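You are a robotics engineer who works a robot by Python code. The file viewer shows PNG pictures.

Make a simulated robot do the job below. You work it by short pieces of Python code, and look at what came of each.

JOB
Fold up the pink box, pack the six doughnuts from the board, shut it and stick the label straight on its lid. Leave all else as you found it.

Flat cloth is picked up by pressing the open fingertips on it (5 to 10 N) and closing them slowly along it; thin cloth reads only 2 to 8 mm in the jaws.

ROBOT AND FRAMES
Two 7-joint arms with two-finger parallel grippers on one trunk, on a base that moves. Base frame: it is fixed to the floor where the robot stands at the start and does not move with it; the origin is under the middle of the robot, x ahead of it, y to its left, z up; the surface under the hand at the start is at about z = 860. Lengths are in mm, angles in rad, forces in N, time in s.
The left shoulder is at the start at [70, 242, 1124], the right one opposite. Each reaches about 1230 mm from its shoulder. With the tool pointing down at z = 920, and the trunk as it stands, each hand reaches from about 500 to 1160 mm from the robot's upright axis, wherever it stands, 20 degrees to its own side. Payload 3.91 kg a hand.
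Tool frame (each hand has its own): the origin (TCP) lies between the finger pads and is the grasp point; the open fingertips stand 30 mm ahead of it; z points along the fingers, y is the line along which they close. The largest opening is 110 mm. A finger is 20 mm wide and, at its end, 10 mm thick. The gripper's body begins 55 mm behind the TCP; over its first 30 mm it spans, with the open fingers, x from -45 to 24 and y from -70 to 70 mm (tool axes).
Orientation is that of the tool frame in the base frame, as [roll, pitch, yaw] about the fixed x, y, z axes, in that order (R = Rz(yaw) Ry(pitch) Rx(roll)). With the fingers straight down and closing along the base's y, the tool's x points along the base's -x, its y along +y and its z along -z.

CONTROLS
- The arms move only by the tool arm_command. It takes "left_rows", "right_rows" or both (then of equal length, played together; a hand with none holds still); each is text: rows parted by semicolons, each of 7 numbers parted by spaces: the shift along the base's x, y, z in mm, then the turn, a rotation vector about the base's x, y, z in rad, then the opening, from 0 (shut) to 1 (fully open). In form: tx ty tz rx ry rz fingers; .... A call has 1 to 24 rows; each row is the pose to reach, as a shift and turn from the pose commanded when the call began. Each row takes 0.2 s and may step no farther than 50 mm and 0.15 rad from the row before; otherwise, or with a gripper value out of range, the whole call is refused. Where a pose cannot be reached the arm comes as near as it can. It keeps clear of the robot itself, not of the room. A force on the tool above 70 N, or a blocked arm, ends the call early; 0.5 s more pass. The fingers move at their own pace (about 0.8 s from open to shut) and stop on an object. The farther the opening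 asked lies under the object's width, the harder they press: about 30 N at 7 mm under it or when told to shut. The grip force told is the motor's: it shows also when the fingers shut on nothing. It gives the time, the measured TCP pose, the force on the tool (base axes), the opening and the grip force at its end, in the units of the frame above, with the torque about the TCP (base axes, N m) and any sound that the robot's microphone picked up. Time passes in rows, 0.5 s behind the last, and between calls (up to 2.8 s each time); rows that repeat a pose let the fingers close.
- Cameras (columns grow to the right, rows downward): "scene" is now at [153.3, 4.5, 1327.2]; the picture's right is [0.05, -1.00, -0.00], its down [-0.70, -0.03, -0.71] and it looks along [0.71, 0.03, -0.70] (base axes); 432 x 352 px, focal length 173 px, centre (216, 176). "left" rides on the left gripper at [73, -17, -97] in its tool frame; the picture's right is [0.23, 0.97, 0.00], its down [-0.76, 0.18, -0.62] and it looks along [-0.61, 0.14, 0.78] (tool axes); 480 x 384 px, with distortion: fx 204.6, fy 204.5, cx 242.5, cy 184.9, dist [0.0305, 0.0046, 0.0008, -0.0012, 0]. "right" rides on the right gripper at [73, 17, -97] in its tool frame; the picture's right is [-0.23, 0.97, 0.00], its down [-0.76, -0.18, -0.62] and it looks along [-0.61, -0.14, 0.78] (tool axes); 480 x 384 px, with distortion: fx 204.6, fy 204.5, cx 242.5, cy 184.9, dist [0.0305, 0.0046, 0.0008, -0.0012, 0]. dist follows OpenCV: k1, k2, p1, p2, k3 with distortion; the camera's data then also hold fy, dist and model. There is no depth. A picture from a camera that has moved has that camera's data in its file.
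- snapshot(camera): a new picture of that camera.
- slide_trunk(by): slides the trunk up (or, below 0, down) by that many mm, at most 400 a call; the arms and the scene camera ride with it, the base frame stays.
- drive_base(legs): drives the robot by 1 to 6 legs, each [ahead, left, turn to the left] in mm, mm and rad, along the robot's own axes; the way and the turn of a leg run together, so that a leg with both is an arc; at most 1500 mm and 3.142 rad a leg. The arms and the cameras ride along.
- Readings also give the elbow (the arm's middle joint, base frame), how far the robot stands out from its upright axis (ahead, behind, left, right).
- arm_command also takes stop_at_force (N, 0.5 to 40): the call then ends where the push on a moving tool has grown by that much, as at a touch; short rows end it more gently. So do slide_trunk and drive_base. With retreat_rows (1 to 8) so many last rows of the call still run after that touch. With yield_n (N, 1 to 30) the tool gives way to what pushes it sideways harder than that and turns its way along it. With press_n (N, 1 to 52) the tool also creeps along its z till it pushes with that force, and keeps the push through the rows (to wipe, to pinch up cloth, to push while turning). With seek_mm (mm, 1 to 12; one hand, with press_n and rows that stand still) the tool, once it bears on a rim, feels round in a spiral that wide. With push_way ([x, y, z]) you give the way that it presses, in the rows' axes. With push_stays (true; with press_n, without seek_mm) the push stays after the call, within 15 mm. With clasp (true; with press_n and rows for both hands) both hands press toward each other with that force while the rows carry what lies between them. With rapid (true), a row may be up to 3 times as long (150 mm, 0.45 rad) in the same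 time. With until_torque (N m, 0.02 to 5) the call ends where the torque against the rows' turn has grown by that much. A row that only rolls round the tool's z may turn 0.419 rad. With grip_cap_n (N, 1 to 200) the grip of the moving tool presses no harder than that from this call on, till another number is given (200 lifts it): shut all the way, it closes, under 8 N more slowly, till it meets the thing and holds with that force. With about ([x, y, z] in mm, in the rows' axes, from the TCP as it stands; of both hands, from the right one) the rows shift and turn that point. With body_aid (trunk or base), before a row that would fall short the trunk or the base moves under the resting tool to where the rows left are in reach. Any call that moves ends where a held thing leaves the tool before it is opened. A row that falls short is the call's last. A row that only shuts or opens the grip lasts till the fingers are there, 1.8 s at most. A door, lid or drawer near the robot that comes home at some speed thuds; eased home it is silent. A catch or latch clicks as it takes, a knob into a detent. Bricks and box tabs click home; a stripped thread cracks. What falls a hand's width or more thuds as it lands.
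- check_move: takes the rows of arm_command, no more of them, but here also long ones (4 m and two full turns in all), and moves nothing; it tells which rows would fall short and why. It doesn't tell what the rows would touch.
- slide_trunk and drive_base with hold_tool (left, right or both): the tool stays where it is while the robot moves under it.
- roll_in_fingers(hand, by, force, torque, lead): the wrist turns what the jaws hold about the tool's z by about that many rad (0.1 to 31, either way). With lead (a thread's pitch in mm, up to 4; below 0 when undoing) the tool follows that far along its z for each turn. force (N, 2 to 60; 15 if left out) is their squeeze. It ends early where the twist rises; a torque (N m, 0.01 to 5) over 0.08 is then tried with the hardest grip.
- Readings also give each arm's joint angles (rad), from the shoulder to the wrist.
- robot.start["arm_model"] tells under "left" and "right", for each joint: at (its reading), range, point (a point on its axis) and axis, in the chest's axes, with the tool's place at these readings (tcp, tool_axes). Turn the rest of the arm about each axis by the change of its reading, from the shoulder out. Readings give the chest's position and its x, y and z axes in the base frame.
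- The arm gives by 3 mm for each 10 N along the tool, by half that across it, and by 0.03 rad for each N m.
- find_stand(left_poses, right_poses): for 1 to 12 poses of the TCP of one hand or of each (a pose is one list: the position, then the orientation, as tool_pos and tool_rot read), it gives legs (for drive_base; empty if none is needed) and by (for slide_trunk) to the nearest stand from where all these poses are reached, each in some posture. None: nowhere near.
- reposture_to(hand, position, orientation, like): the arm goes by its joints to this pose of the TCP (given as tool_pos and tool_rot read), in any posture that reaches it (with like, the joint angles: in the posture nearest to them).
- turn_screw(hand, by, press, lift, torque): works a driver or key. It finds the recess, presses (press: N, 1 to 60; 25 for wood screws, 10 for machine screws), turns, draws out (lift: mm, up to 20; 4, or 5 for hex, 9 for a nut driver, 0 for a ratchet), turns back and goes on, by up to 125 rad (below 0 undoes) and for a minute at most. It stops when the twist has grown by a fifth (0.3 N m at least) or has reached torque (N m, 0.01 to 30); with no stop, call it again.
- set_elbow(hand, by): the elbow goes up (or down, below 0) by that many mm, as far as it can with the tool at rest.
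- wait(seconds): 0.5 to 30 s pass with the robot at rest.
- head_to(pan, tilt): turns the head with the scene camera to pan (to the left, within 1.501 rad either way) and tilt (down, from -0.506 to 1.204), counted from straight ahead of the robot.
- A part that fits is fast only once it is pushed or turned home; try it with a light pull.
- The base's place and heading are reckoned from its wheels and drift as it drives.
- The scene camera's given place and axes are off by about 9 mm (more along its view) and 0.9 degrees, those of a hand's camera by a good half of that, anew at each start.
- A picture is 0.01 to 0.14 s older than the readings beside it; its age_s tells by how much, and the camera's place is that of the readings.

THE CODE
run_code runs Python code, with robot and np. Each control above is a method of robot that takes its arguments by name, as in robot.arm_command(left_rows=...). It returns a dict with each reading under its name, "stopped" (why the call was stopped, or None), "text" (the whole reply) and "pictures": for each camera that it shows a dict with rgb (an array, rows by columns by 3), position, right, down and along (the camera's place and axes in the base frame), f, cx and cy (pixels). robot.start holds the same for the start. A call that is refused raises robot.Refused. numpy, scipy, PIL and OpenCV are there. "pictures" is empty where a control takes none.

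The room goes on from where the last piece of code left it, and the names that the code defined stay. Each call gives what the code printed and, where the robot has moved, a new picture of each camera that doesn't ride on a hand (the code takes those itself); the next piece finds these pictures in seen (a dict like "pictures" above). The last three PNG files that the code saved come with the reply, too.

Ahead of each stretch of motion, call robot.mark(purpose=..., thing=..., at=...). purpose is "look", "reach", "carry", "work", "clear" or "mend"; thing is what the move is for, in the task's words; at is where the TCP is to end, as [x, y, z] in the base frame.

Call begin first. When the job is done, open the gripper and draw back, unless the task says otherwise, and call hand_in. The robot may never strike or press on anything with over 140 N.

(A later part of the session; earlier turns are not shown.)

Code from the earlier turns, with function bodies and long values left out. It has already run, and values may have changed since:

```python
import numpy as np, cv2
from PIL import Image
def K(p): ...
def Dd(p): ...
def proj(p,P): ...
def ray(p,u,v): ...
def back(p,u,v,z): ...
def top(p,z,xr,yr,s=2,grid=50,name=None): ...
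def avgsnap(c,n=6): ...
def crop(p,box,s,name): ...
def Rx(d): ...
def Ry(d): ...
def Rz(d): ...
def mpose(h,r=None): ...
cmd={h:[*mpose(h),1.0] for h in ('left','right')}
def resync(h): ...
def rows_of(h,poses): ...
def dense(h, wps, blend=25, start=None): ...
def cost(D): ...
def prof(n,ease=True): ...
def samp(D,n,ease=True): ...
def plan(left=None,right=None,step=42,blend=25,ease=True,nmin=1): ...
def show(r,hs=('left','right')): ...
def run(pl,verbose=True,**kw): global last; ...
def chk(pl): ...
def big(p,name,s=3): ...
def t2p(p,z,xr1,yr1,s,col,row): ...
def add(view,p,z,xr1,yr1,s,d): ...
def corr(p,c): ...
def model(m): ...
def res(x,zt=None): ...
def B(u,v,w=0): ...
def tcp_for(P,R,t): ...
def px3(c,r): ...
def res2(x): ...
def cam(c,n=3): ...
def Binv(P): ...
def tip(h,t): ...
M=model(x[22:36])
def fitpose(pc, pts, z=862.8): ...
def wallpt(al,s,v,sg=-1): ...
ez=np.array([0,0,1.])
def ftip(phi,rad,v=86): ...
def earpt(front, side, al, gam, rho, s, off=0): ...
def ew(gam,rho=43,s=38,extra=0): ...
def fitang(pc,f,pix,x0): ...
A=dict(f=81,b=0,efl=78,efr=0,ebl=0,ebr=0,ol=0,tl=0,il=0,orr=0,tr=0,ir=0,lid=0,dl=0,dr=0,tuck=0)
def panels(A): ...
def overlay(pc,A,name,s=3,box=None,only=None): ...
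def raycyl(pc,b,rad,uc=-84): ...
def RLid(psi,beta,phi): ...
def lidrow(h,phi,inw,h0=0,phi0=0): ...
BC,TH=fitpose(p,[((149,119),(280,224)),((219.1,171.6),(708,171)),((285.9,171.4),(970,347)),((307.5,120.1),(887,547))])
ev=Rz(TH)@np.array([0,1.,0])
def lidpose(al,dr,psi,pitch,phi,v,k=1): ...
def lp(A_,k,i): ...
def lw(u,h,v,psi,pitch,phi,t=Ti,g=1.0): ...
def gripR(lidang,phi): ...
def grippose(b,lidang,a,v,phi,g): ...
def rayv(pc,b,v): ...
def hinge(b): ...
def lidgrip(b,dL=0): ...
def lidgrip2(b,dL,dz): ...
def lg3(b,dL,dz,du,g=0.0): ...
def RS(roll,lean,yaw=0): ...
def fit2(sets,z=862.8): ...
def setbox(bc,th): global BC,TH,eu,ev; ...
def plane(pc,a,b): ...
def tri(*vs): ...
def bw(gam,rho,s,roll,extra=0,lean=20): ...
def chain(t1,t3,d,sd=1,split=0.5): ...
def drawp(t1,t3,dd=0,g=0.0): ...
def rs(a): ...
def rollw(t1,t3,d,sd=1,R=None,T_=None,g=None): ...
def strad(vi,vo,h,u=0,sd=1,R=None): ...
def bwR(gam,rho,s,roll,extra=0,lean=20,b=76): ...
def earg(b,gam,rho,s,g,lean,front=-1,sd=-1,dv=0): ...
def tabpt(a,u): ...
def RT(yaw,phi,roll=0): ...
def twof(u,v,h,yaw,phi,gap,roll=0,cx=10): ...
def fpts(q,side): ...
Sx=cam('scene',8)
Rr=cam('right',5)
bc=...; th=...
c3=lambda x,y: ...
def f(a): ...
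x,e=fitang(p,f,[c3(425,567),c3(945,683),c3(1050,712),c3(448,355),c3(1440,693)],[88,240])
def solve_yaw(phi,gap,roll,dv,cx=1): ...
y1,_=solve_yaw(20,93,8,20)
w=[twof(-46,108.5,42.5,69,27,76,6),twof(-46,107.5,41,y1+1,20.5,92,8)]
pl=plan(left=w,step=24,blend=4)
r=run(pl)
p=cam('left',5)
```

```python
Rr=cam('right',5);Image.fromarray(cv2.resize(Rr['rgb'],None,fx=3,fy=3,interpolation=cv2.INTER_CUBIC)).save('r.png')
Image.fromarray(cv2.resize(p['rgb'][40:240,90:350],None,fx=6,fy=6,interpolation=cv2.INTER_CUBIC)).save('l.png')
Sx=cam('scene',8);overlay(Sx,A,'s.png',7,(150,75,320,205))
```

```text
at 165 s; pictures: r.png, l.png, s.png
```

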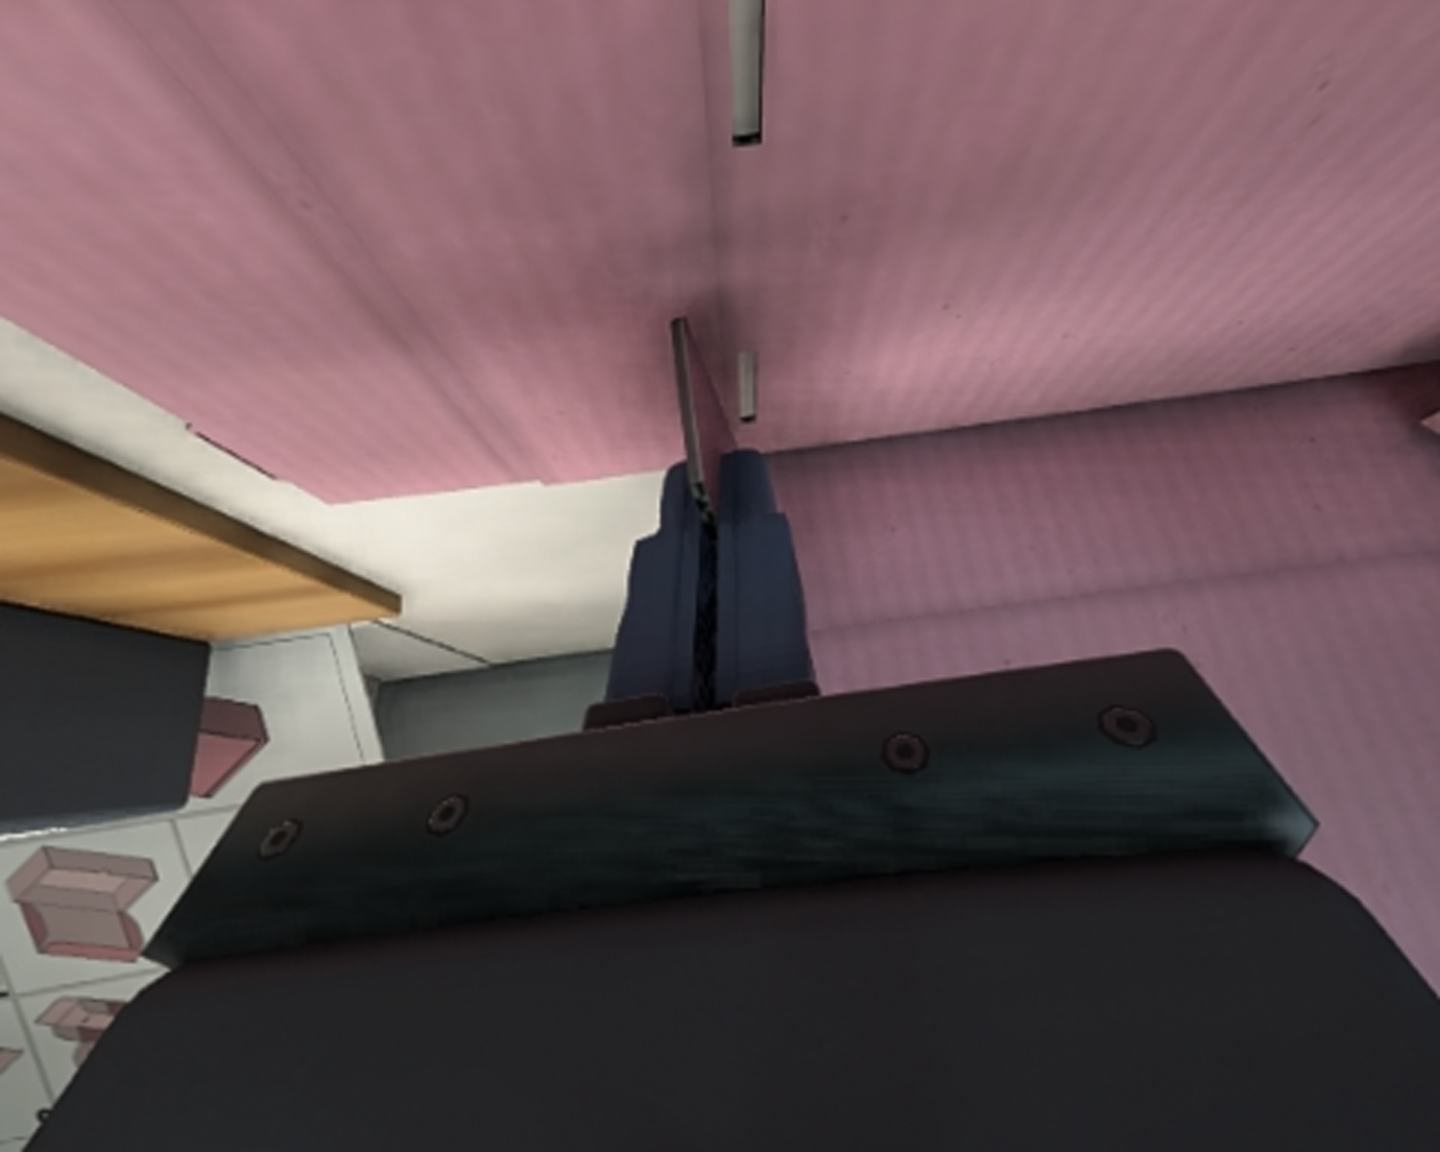

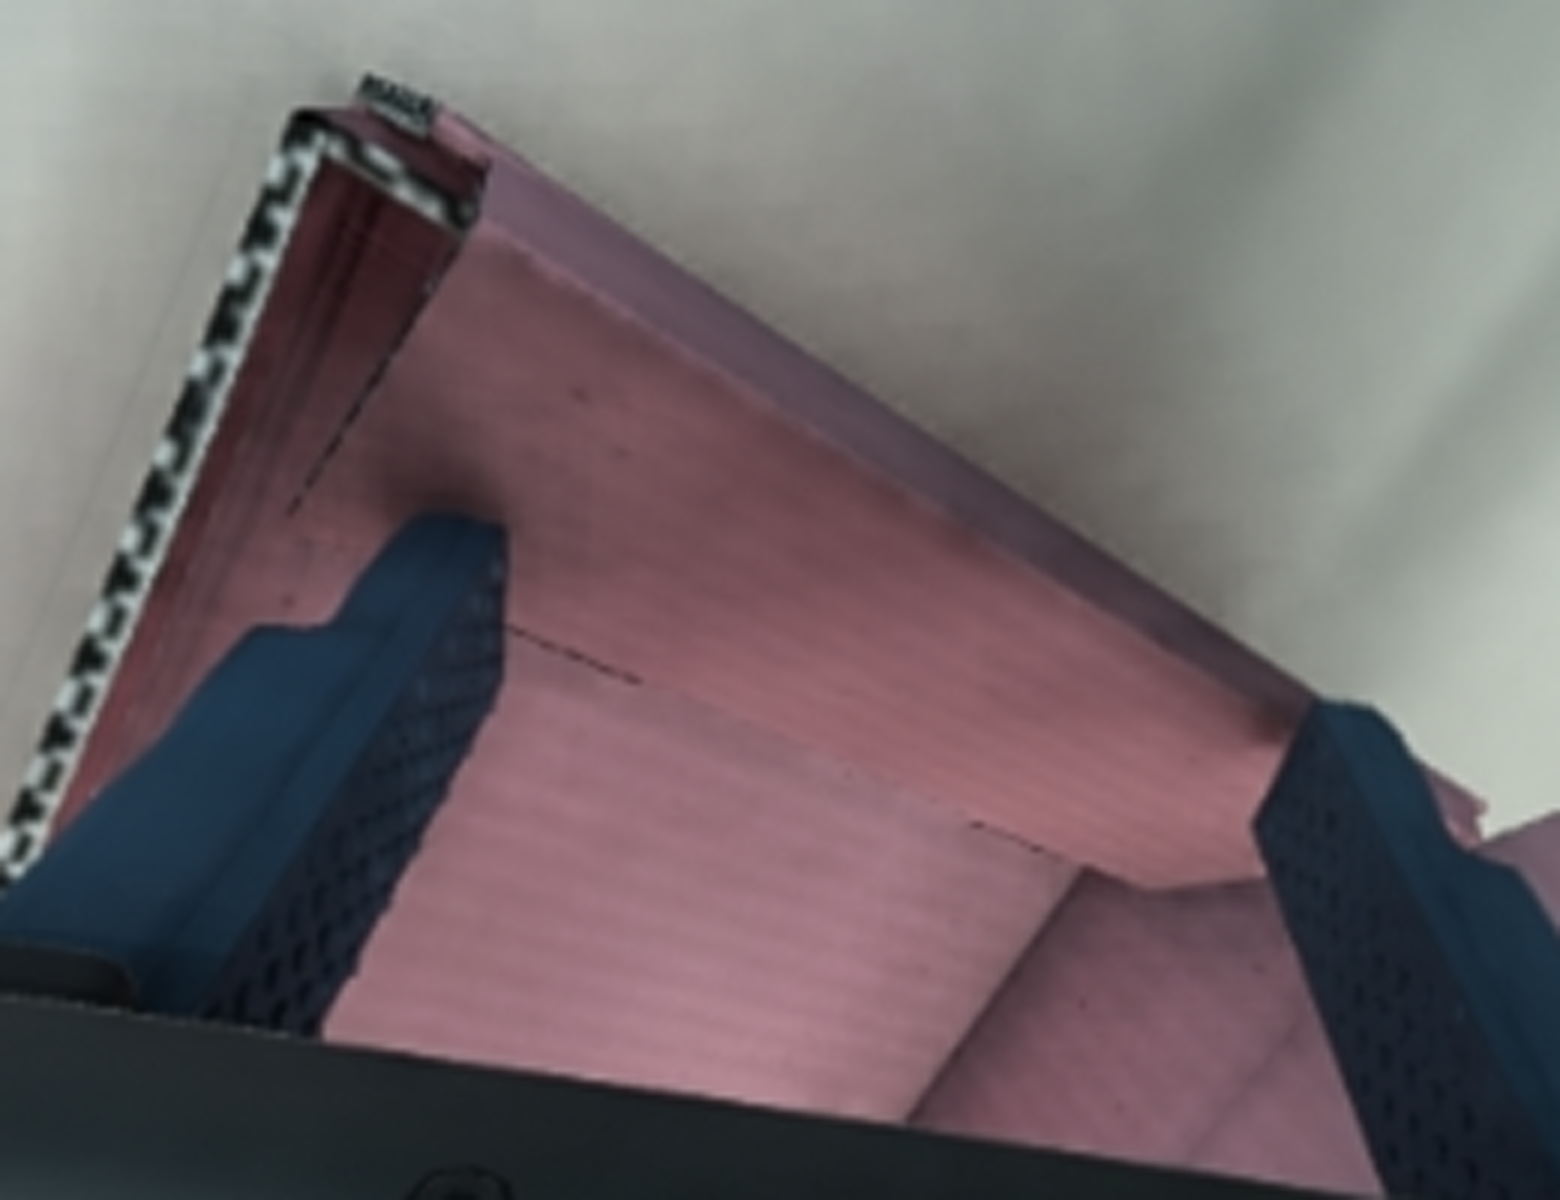

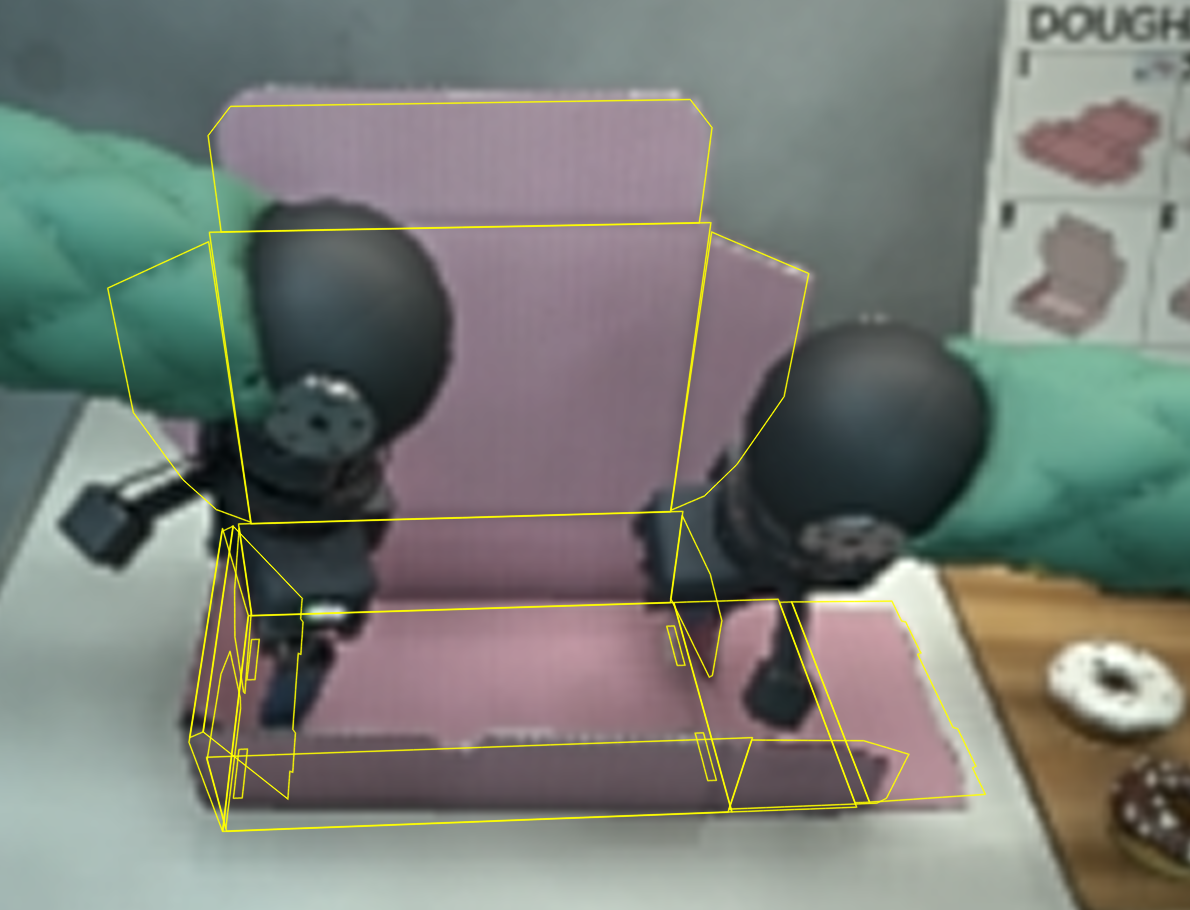

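```python
bc,th=fit2([(Rr,[(M['FRf'],(747,145)),(M['BRn'],(747,352)),(M['BRf'],(748,422)),(M['iBR'],(330,504)),((84,-192),(543,485))])])
setbox(bc,th)
for n,b,z in [('floor back edge',c3(1088,868),0),('floor back edge',c3(905,1122),0),('outer front bottom',c3(365,78),-2),('strip inner front',c3(478,228),67),('strip outer front',c3(488,165),65),('strip back',c3(1482,838),67),('front wall top corner',c3(300,120),62),('front wall top',c3(15,860),62)]:
    print(n,Binv(back(p,*px3(*b),862.8+z)).round(1))
def f(a):
    q=chain(a[0],a[1],62.5,1,0.45);q[2]+=1;q2=chain(a[0],a[1],0,1,0.45)+[0,-1,2.5]
    return [np.array([-31+a[2],q[1],q[2]]),np.array([31+a[2],q[1],q[2]]),np.array([59+a[2],q[1],q[2]]),np.array([-81+a[2],q2[1],q2[2]]),np.array([81+a[2],q2[1],q2[2]])]
x,e=fitang(p,f,[c3(640,683),c3(970,822),c3(1070,862),c3(478,228),c3(1482,838)],[88,230,0]);print(x,e,f(x))
print(Binv(tip('left',(10,-46,30))),Binv(tip('left',(1,46,30))))
A.update(ol=x[0],tl=(x[1]-x[0])*.45,il=(x[1]-x[0])*.55,ebr=81,f=82)
overlay(p,A,'l.png');overlay(Sx,A,'s.png',7,(150,75,320,205))
```

```text
fit [643.8  35.8] -5.366946688829197 res [[-0.1, 0.5], [-0.1, 0.0], [-0.6, 0.1], [-0.1, 0.3], [0.9, -0.9]]
floor back edge [86.7 76.4  0. ]
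floor back edge [85.6  3.9  0. ]
outer front bottom [-82.7 130.   -2. ]
strip inner front [-78.8 126.   67. ]
strip outer front [-79.5 130.2  65. ]
strip back [ 85.9 126.6  67. ]
front wall top corner [-91.1 125.5  62. ]
front wall top [-90.7  58.5  62. ]
[ 85.17 226.     1.46] 1.5448492596322012 [array([-29.54,  83.57,  22.73]), array([32.46, 83.57, 22.73]), array([60.46, 83.57, 22.73]), array([-79.54, 125.99,  69.19]), array([ 82.46, 125.99,  69.19])]
[-58.91  99.35  40.48] [ 23.67 121.99  75.3 ]
at 165 s; pictures: l.png, s.png
```

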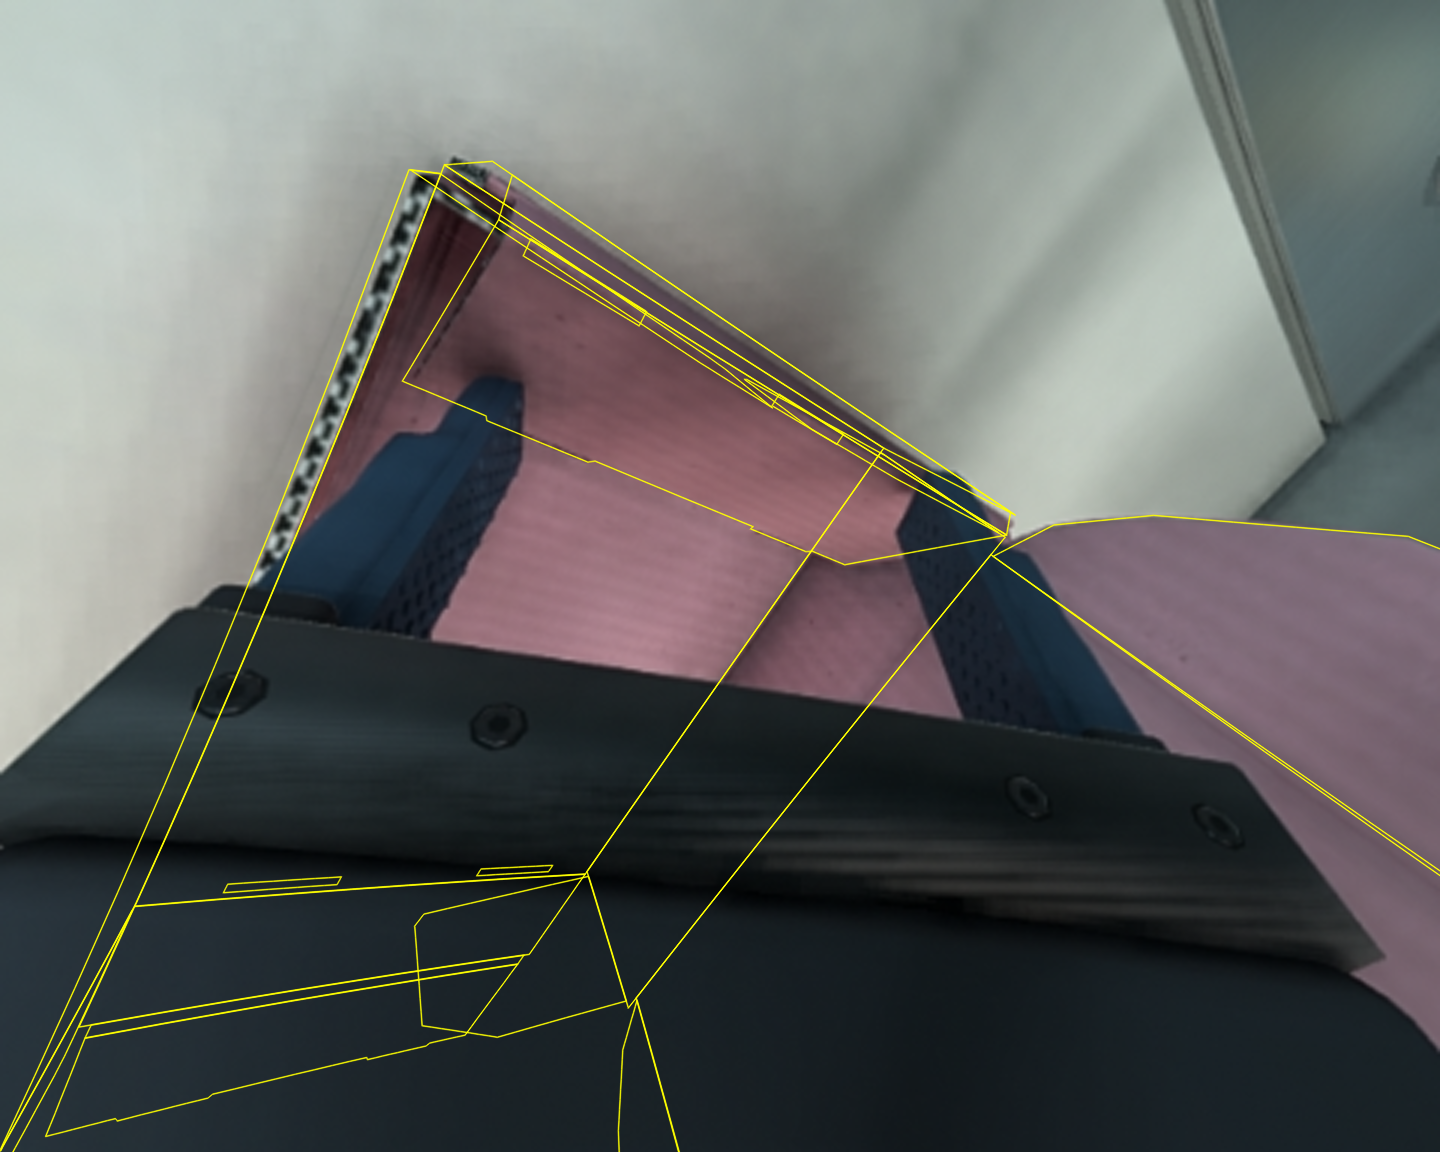

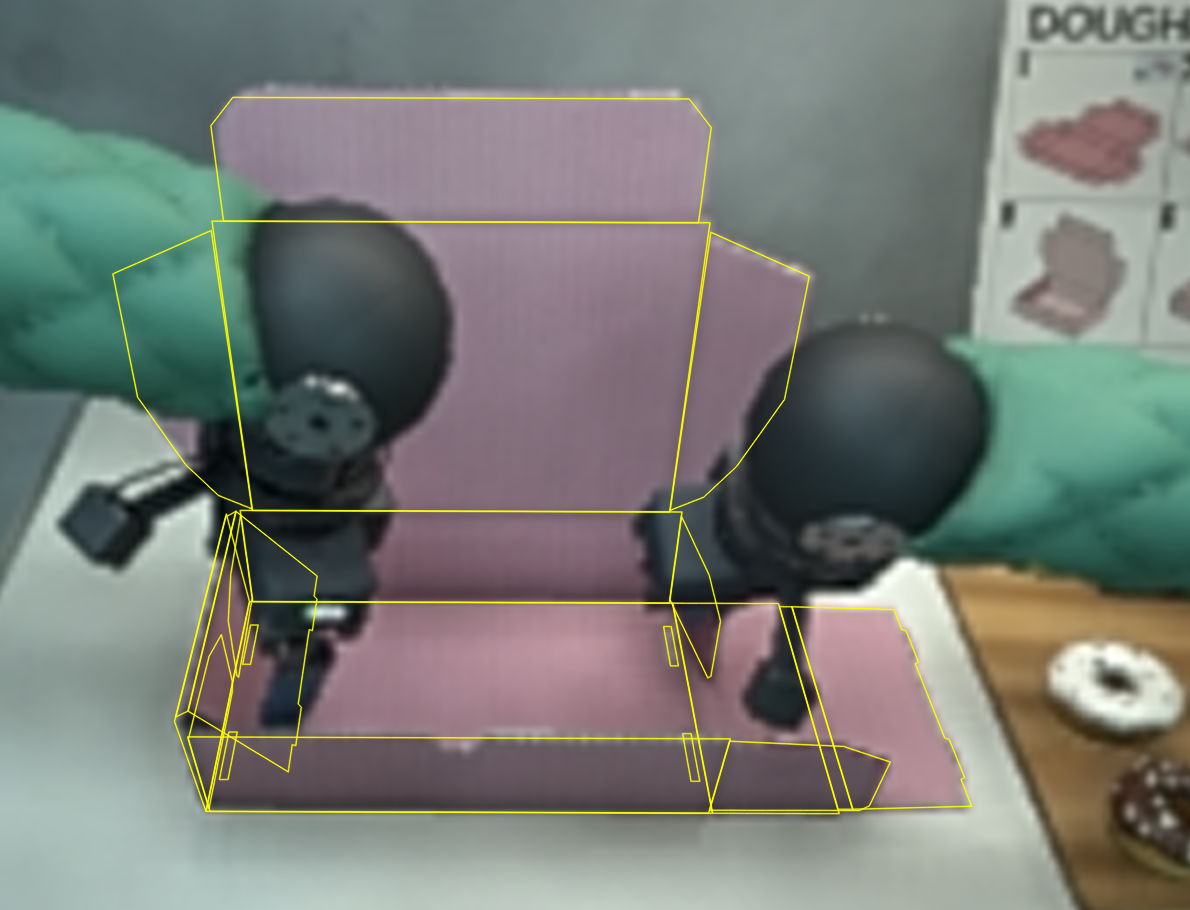

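```python
setbox(B(0.7,0,0),TH-0.2)
resync('left')
def topp(u,v,h,yaw,phi=20,gap=93,roll=8):
    R=RT(yaw,phi,roll);return (tcp_for(B(u,v,h),R,(1,gap/2,30)),R,gap/110)
y1,d=solve_yaw(20,93,8,35);print(y1,d)
ps=[topp(27,121.5,77.5,64),topp(35,124,78.5,60),topp(42,126,77,y1)]
for q in ps: print(Binv(q[0]+q[1]@np.array([10,-46.5,30])))
ps+=[topp(42,126,h,y1) for h in (73,70,68,66,64,62)]
robot.mark(purpose='work',thing='pink box left inner wall (press its top)',at=list(ps[-3][0]))
r=run({'left':ps[:3]},verbose=False)
r=run({'left':ps[3:]},stop_at_force=14)
print(Binv(tip('left',(10,-46,30))),Binv(tip('left',(1,46,30))),r['right_force'],r['left_elbow'])
p=cam('left',5);overlay(p,A,'l.png')
```

```text
57.17167303793963 [78.31 35.   37.04]
[-55.49  96.    41.8 ]
[-45.18  92.87  42.01]
[-36.31  91.    39.96]
left pos [650.7, 131.5, 937.1] rot [2.705, -0.118, 2.049] F [-0.2, 1.1, 11.8] T [0.2, -0.35, 0.07] gap 93.1 gf 1.6 q [1.89, 0.492, -1.915, 2.131, 1.377, -1.574, 0.501]
t 168.1 stopped: None | left joints allow a turn about the tool's z of: [3.491, -2.618] / stops so far: 1
[-35.84  93.07  29.16] [ 41.46 127.09  66.74] [0.6, -0.1, 0.7] [541.2, 555.9, 1259.2]
at 168 s; pictures: scene, l.png
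```

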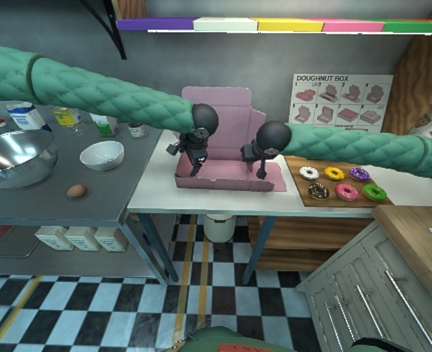

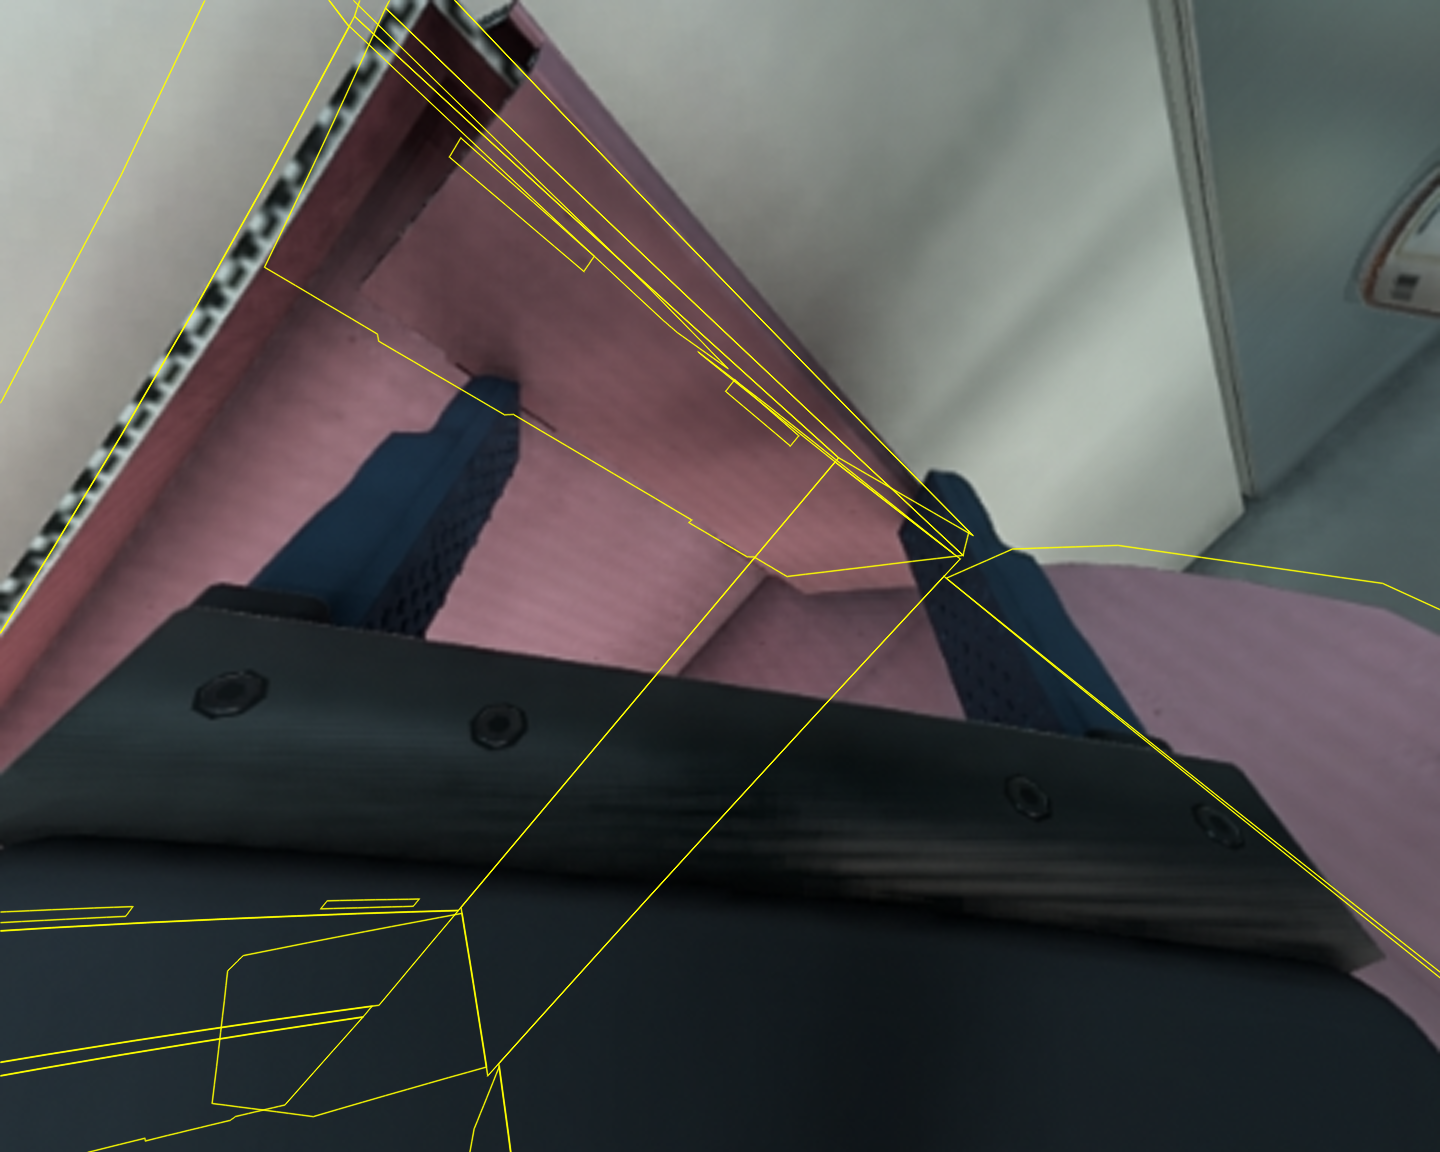

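```python
Rr=cam('right',5);Image.fromarray(cv2.resize(Rr['rgb'],None,fx=3,fy=3,interpolation=cv2.INTER_CUBIC)).save('r.png')
Image.fromarray(cv2.resize(p['rgb'][0:220,90:350],None,fx=6,fy=6,interpolation=cv2.INTER_CUBIC)).save('l.png')
```

```text
at 168 s; pictures: r.png, l.png
```

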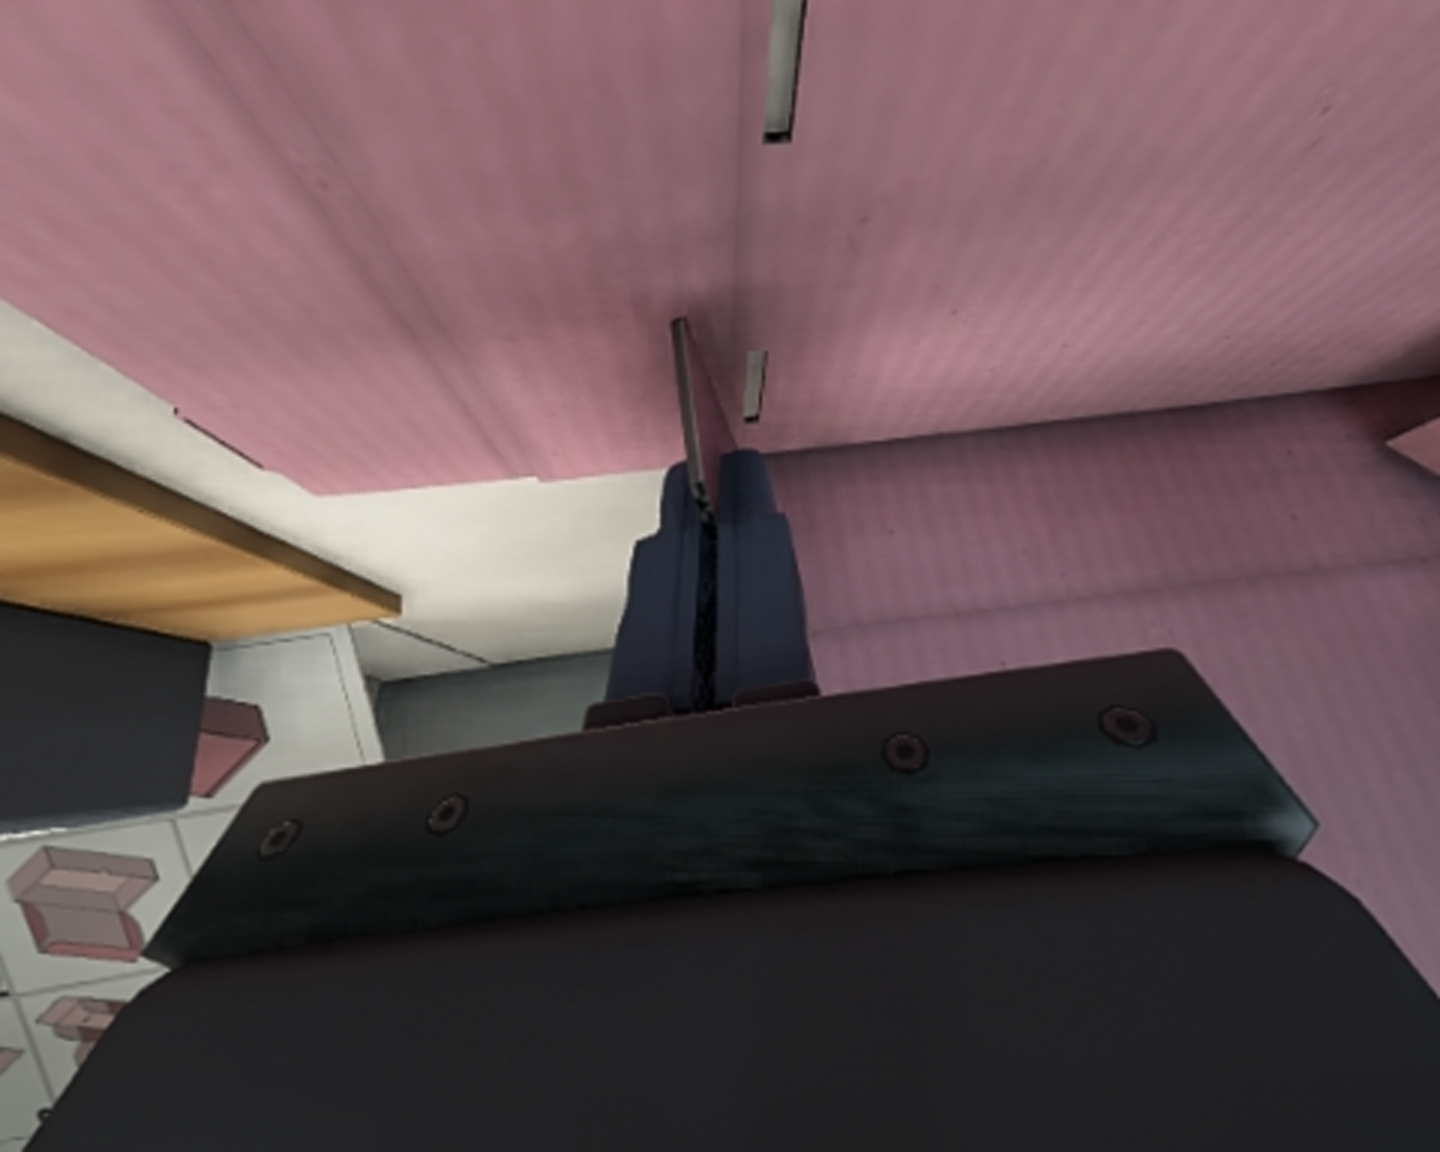

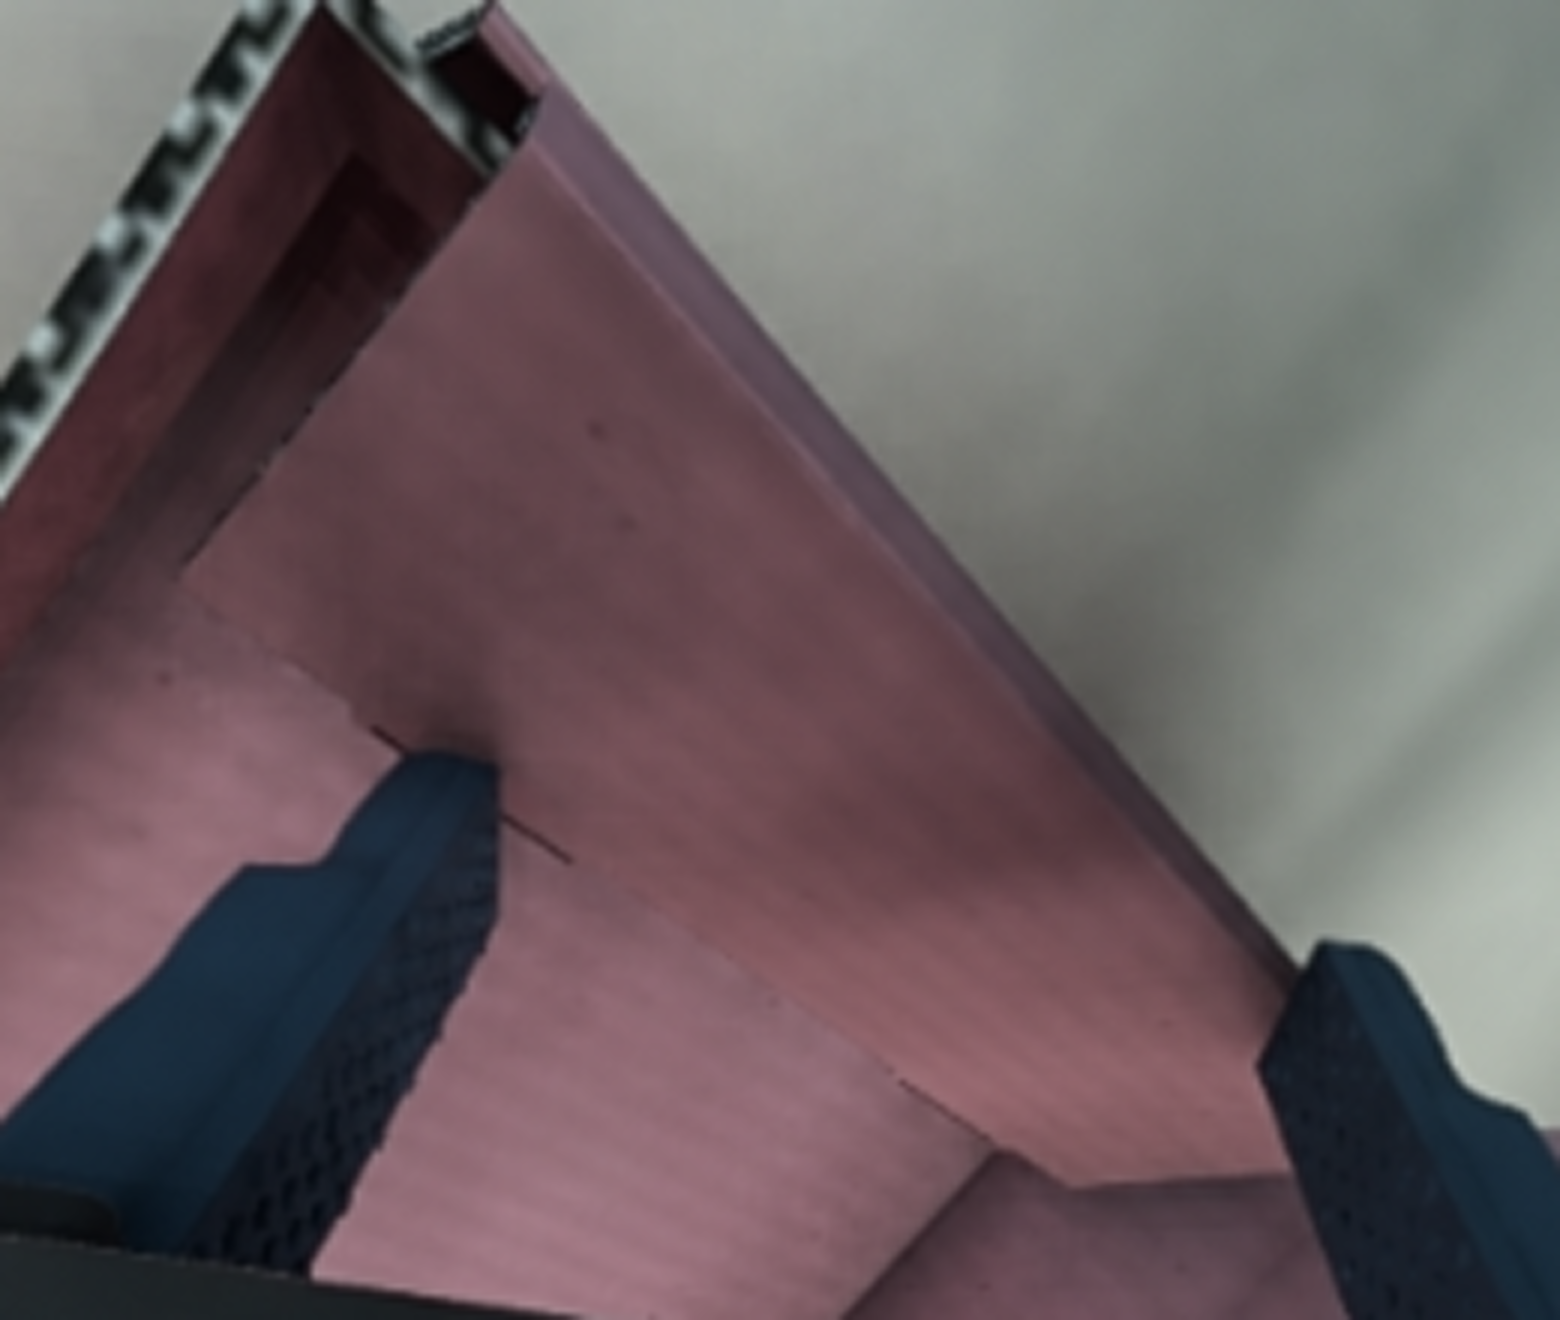

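```python
TH_old=TH
bc,th=fit2([(Rr,[(M['FRf'],(778,142)),(M['BRn'],(757,351)),(M['BRf'],(751,422)),(M['iBR'],(317,495)),((84,-192),(538,481))])])
setbox(bc,th-0.2);setbox(B(0.7,0,0),TH)
c3=lambda x,y:(270+x/2,y/2)
for n,b,z in [('floor back edge',c3(1000,1152),0),('floor back edge',c3(845,1315),0),('strip inner front',c3(530,145),67),('strip outer front',c3(552,82),65),('strip inner',c3(1150,860),67),('floor front corner',c3(355,155),0)]:
    print(n,Binv(back(p,*px3(*b),862.8+z)).round(1))
lo=Binv(tip('left',(10,-46.5,30)));hi=Binv(tip('left',(1,46.5,30)));print(lo,hi)
p0,R0_,g=cmd['left'];c=p0+R0_@np.array([1,46.5,30]);print('cmd contact',Binv(c))
def sw(a,dv=0,dh=0):
    R=Rz(-a)@R0_;return (tcp_for(c+ev*dv+ez*dh,R,(1,46.5,30)),R,g)
for a in (10,15,20,22,24,26): q=sw(a);print(a,Binv(q[0]+q[1]@np.array([10,-46.5,30]))+lo-Binv(p0+R0_@np.array([10,-46.5,30])))
```

```text
fit [650.28  39.07] -8.304817462967272 res [[-0.1, 0.3], [-0.2, -0.1], [-0.5, 0.1], [-0.2, 0.9], [1.0, -1.2]]
floor back edge [87.8 76.2  0. ]
floor back edge [86.5 29.5  0. ]
strip inner front [-79.3 126.2  67. ]
strip outer front [-79.9 130.1  65. ]
strip inner [  1.3 125.7  67. ]
floor front corner [-81.2 123.7   0. ]
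[-46.86  86.71  28.95] [ 29.36 125.15  66.95]
cmd contact [ 29.57 123.84  62.  ]
10 [-52.47 100.58  28.95]
15 [-54.35 107.82  28.95]
20 [-55.58 115.2   28.95]
22 [-55.9  118.18  28.95]
24 [-56.11 121.16  28.95]
26 [-56.21 124.16  28.95]
at 168 s; pictures: none, as the robot has not moved
```

```python
def sw(a,gap,dv=0,dh=0):
    R=Rz(-a)@R0_;return (tcp_for(c+ev*dv+ez*dh,R,(1,gap/2,30)),R,gap/110)
off=lo-Binv(p0+R0_@np.array([10,-46.5,30]))
ps=[sw(2,92),sw(5,89),sw(9,85),sw(13,81,-0.3),sw(17,78,-0.6),sw(21,76,-1),sw(24,76,-1),sw(26,76,-1),sw(26,76,-1)]
for q in ps: print(Binv(q[0]+q[1]@np.array([10,-q[2]*55,30]))+off)
robot.mark(purpose='work',thing='pink box left inner wall (press out against the ears)',at=list(ps[-1][0]))
r=run({'left':ps})
print(Binv(tip('left',(10,-38,30))),Binv(tip('left',(1,38,30))),r['right_force'],r['left_elbow'])
A.update(ol=89,tl=78,il=102)
p=cam('left',5);overlay(p,A,'l.png');Rr=cam('right',3);overlay(Rr,A,'r.png')
```

```text
[-47.4   89.87  29.36]
[-46.75  95.23  30.59]
[-45.35 102.12  32.23]
[-43.38 108.35  33.87]
[-41.76 113.93  35.1 ]
[-40.58 118.91  35.92]
[-40.79 122.59  35.92]
[-40.82 125.04  35.92]
[-40.82 125.04  35.92]
left pos [651.8, 154.0, 938.8] rot [2.714, -0.109, 1.604] F [3.9, -6.8, 5.4] T [-0.13, 0.18, 0.22] gap 75.4 gf 0.0 q [1.901, 0.606, -1.927, 2.213, 1.255, -1.407, 0.079]
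t 170.3 stopped: None | left joints allow a turn about the tool's z of: [3.142, -3.142] / stops so far: 1
[-40.61 124.27  34.29] [ 29.65 124.6   64.64] [-2.2, 5.2, -0.1] [510.8, 611.3, 1254.5]
at 170 s; pictures: scene, l.png, r.png
```

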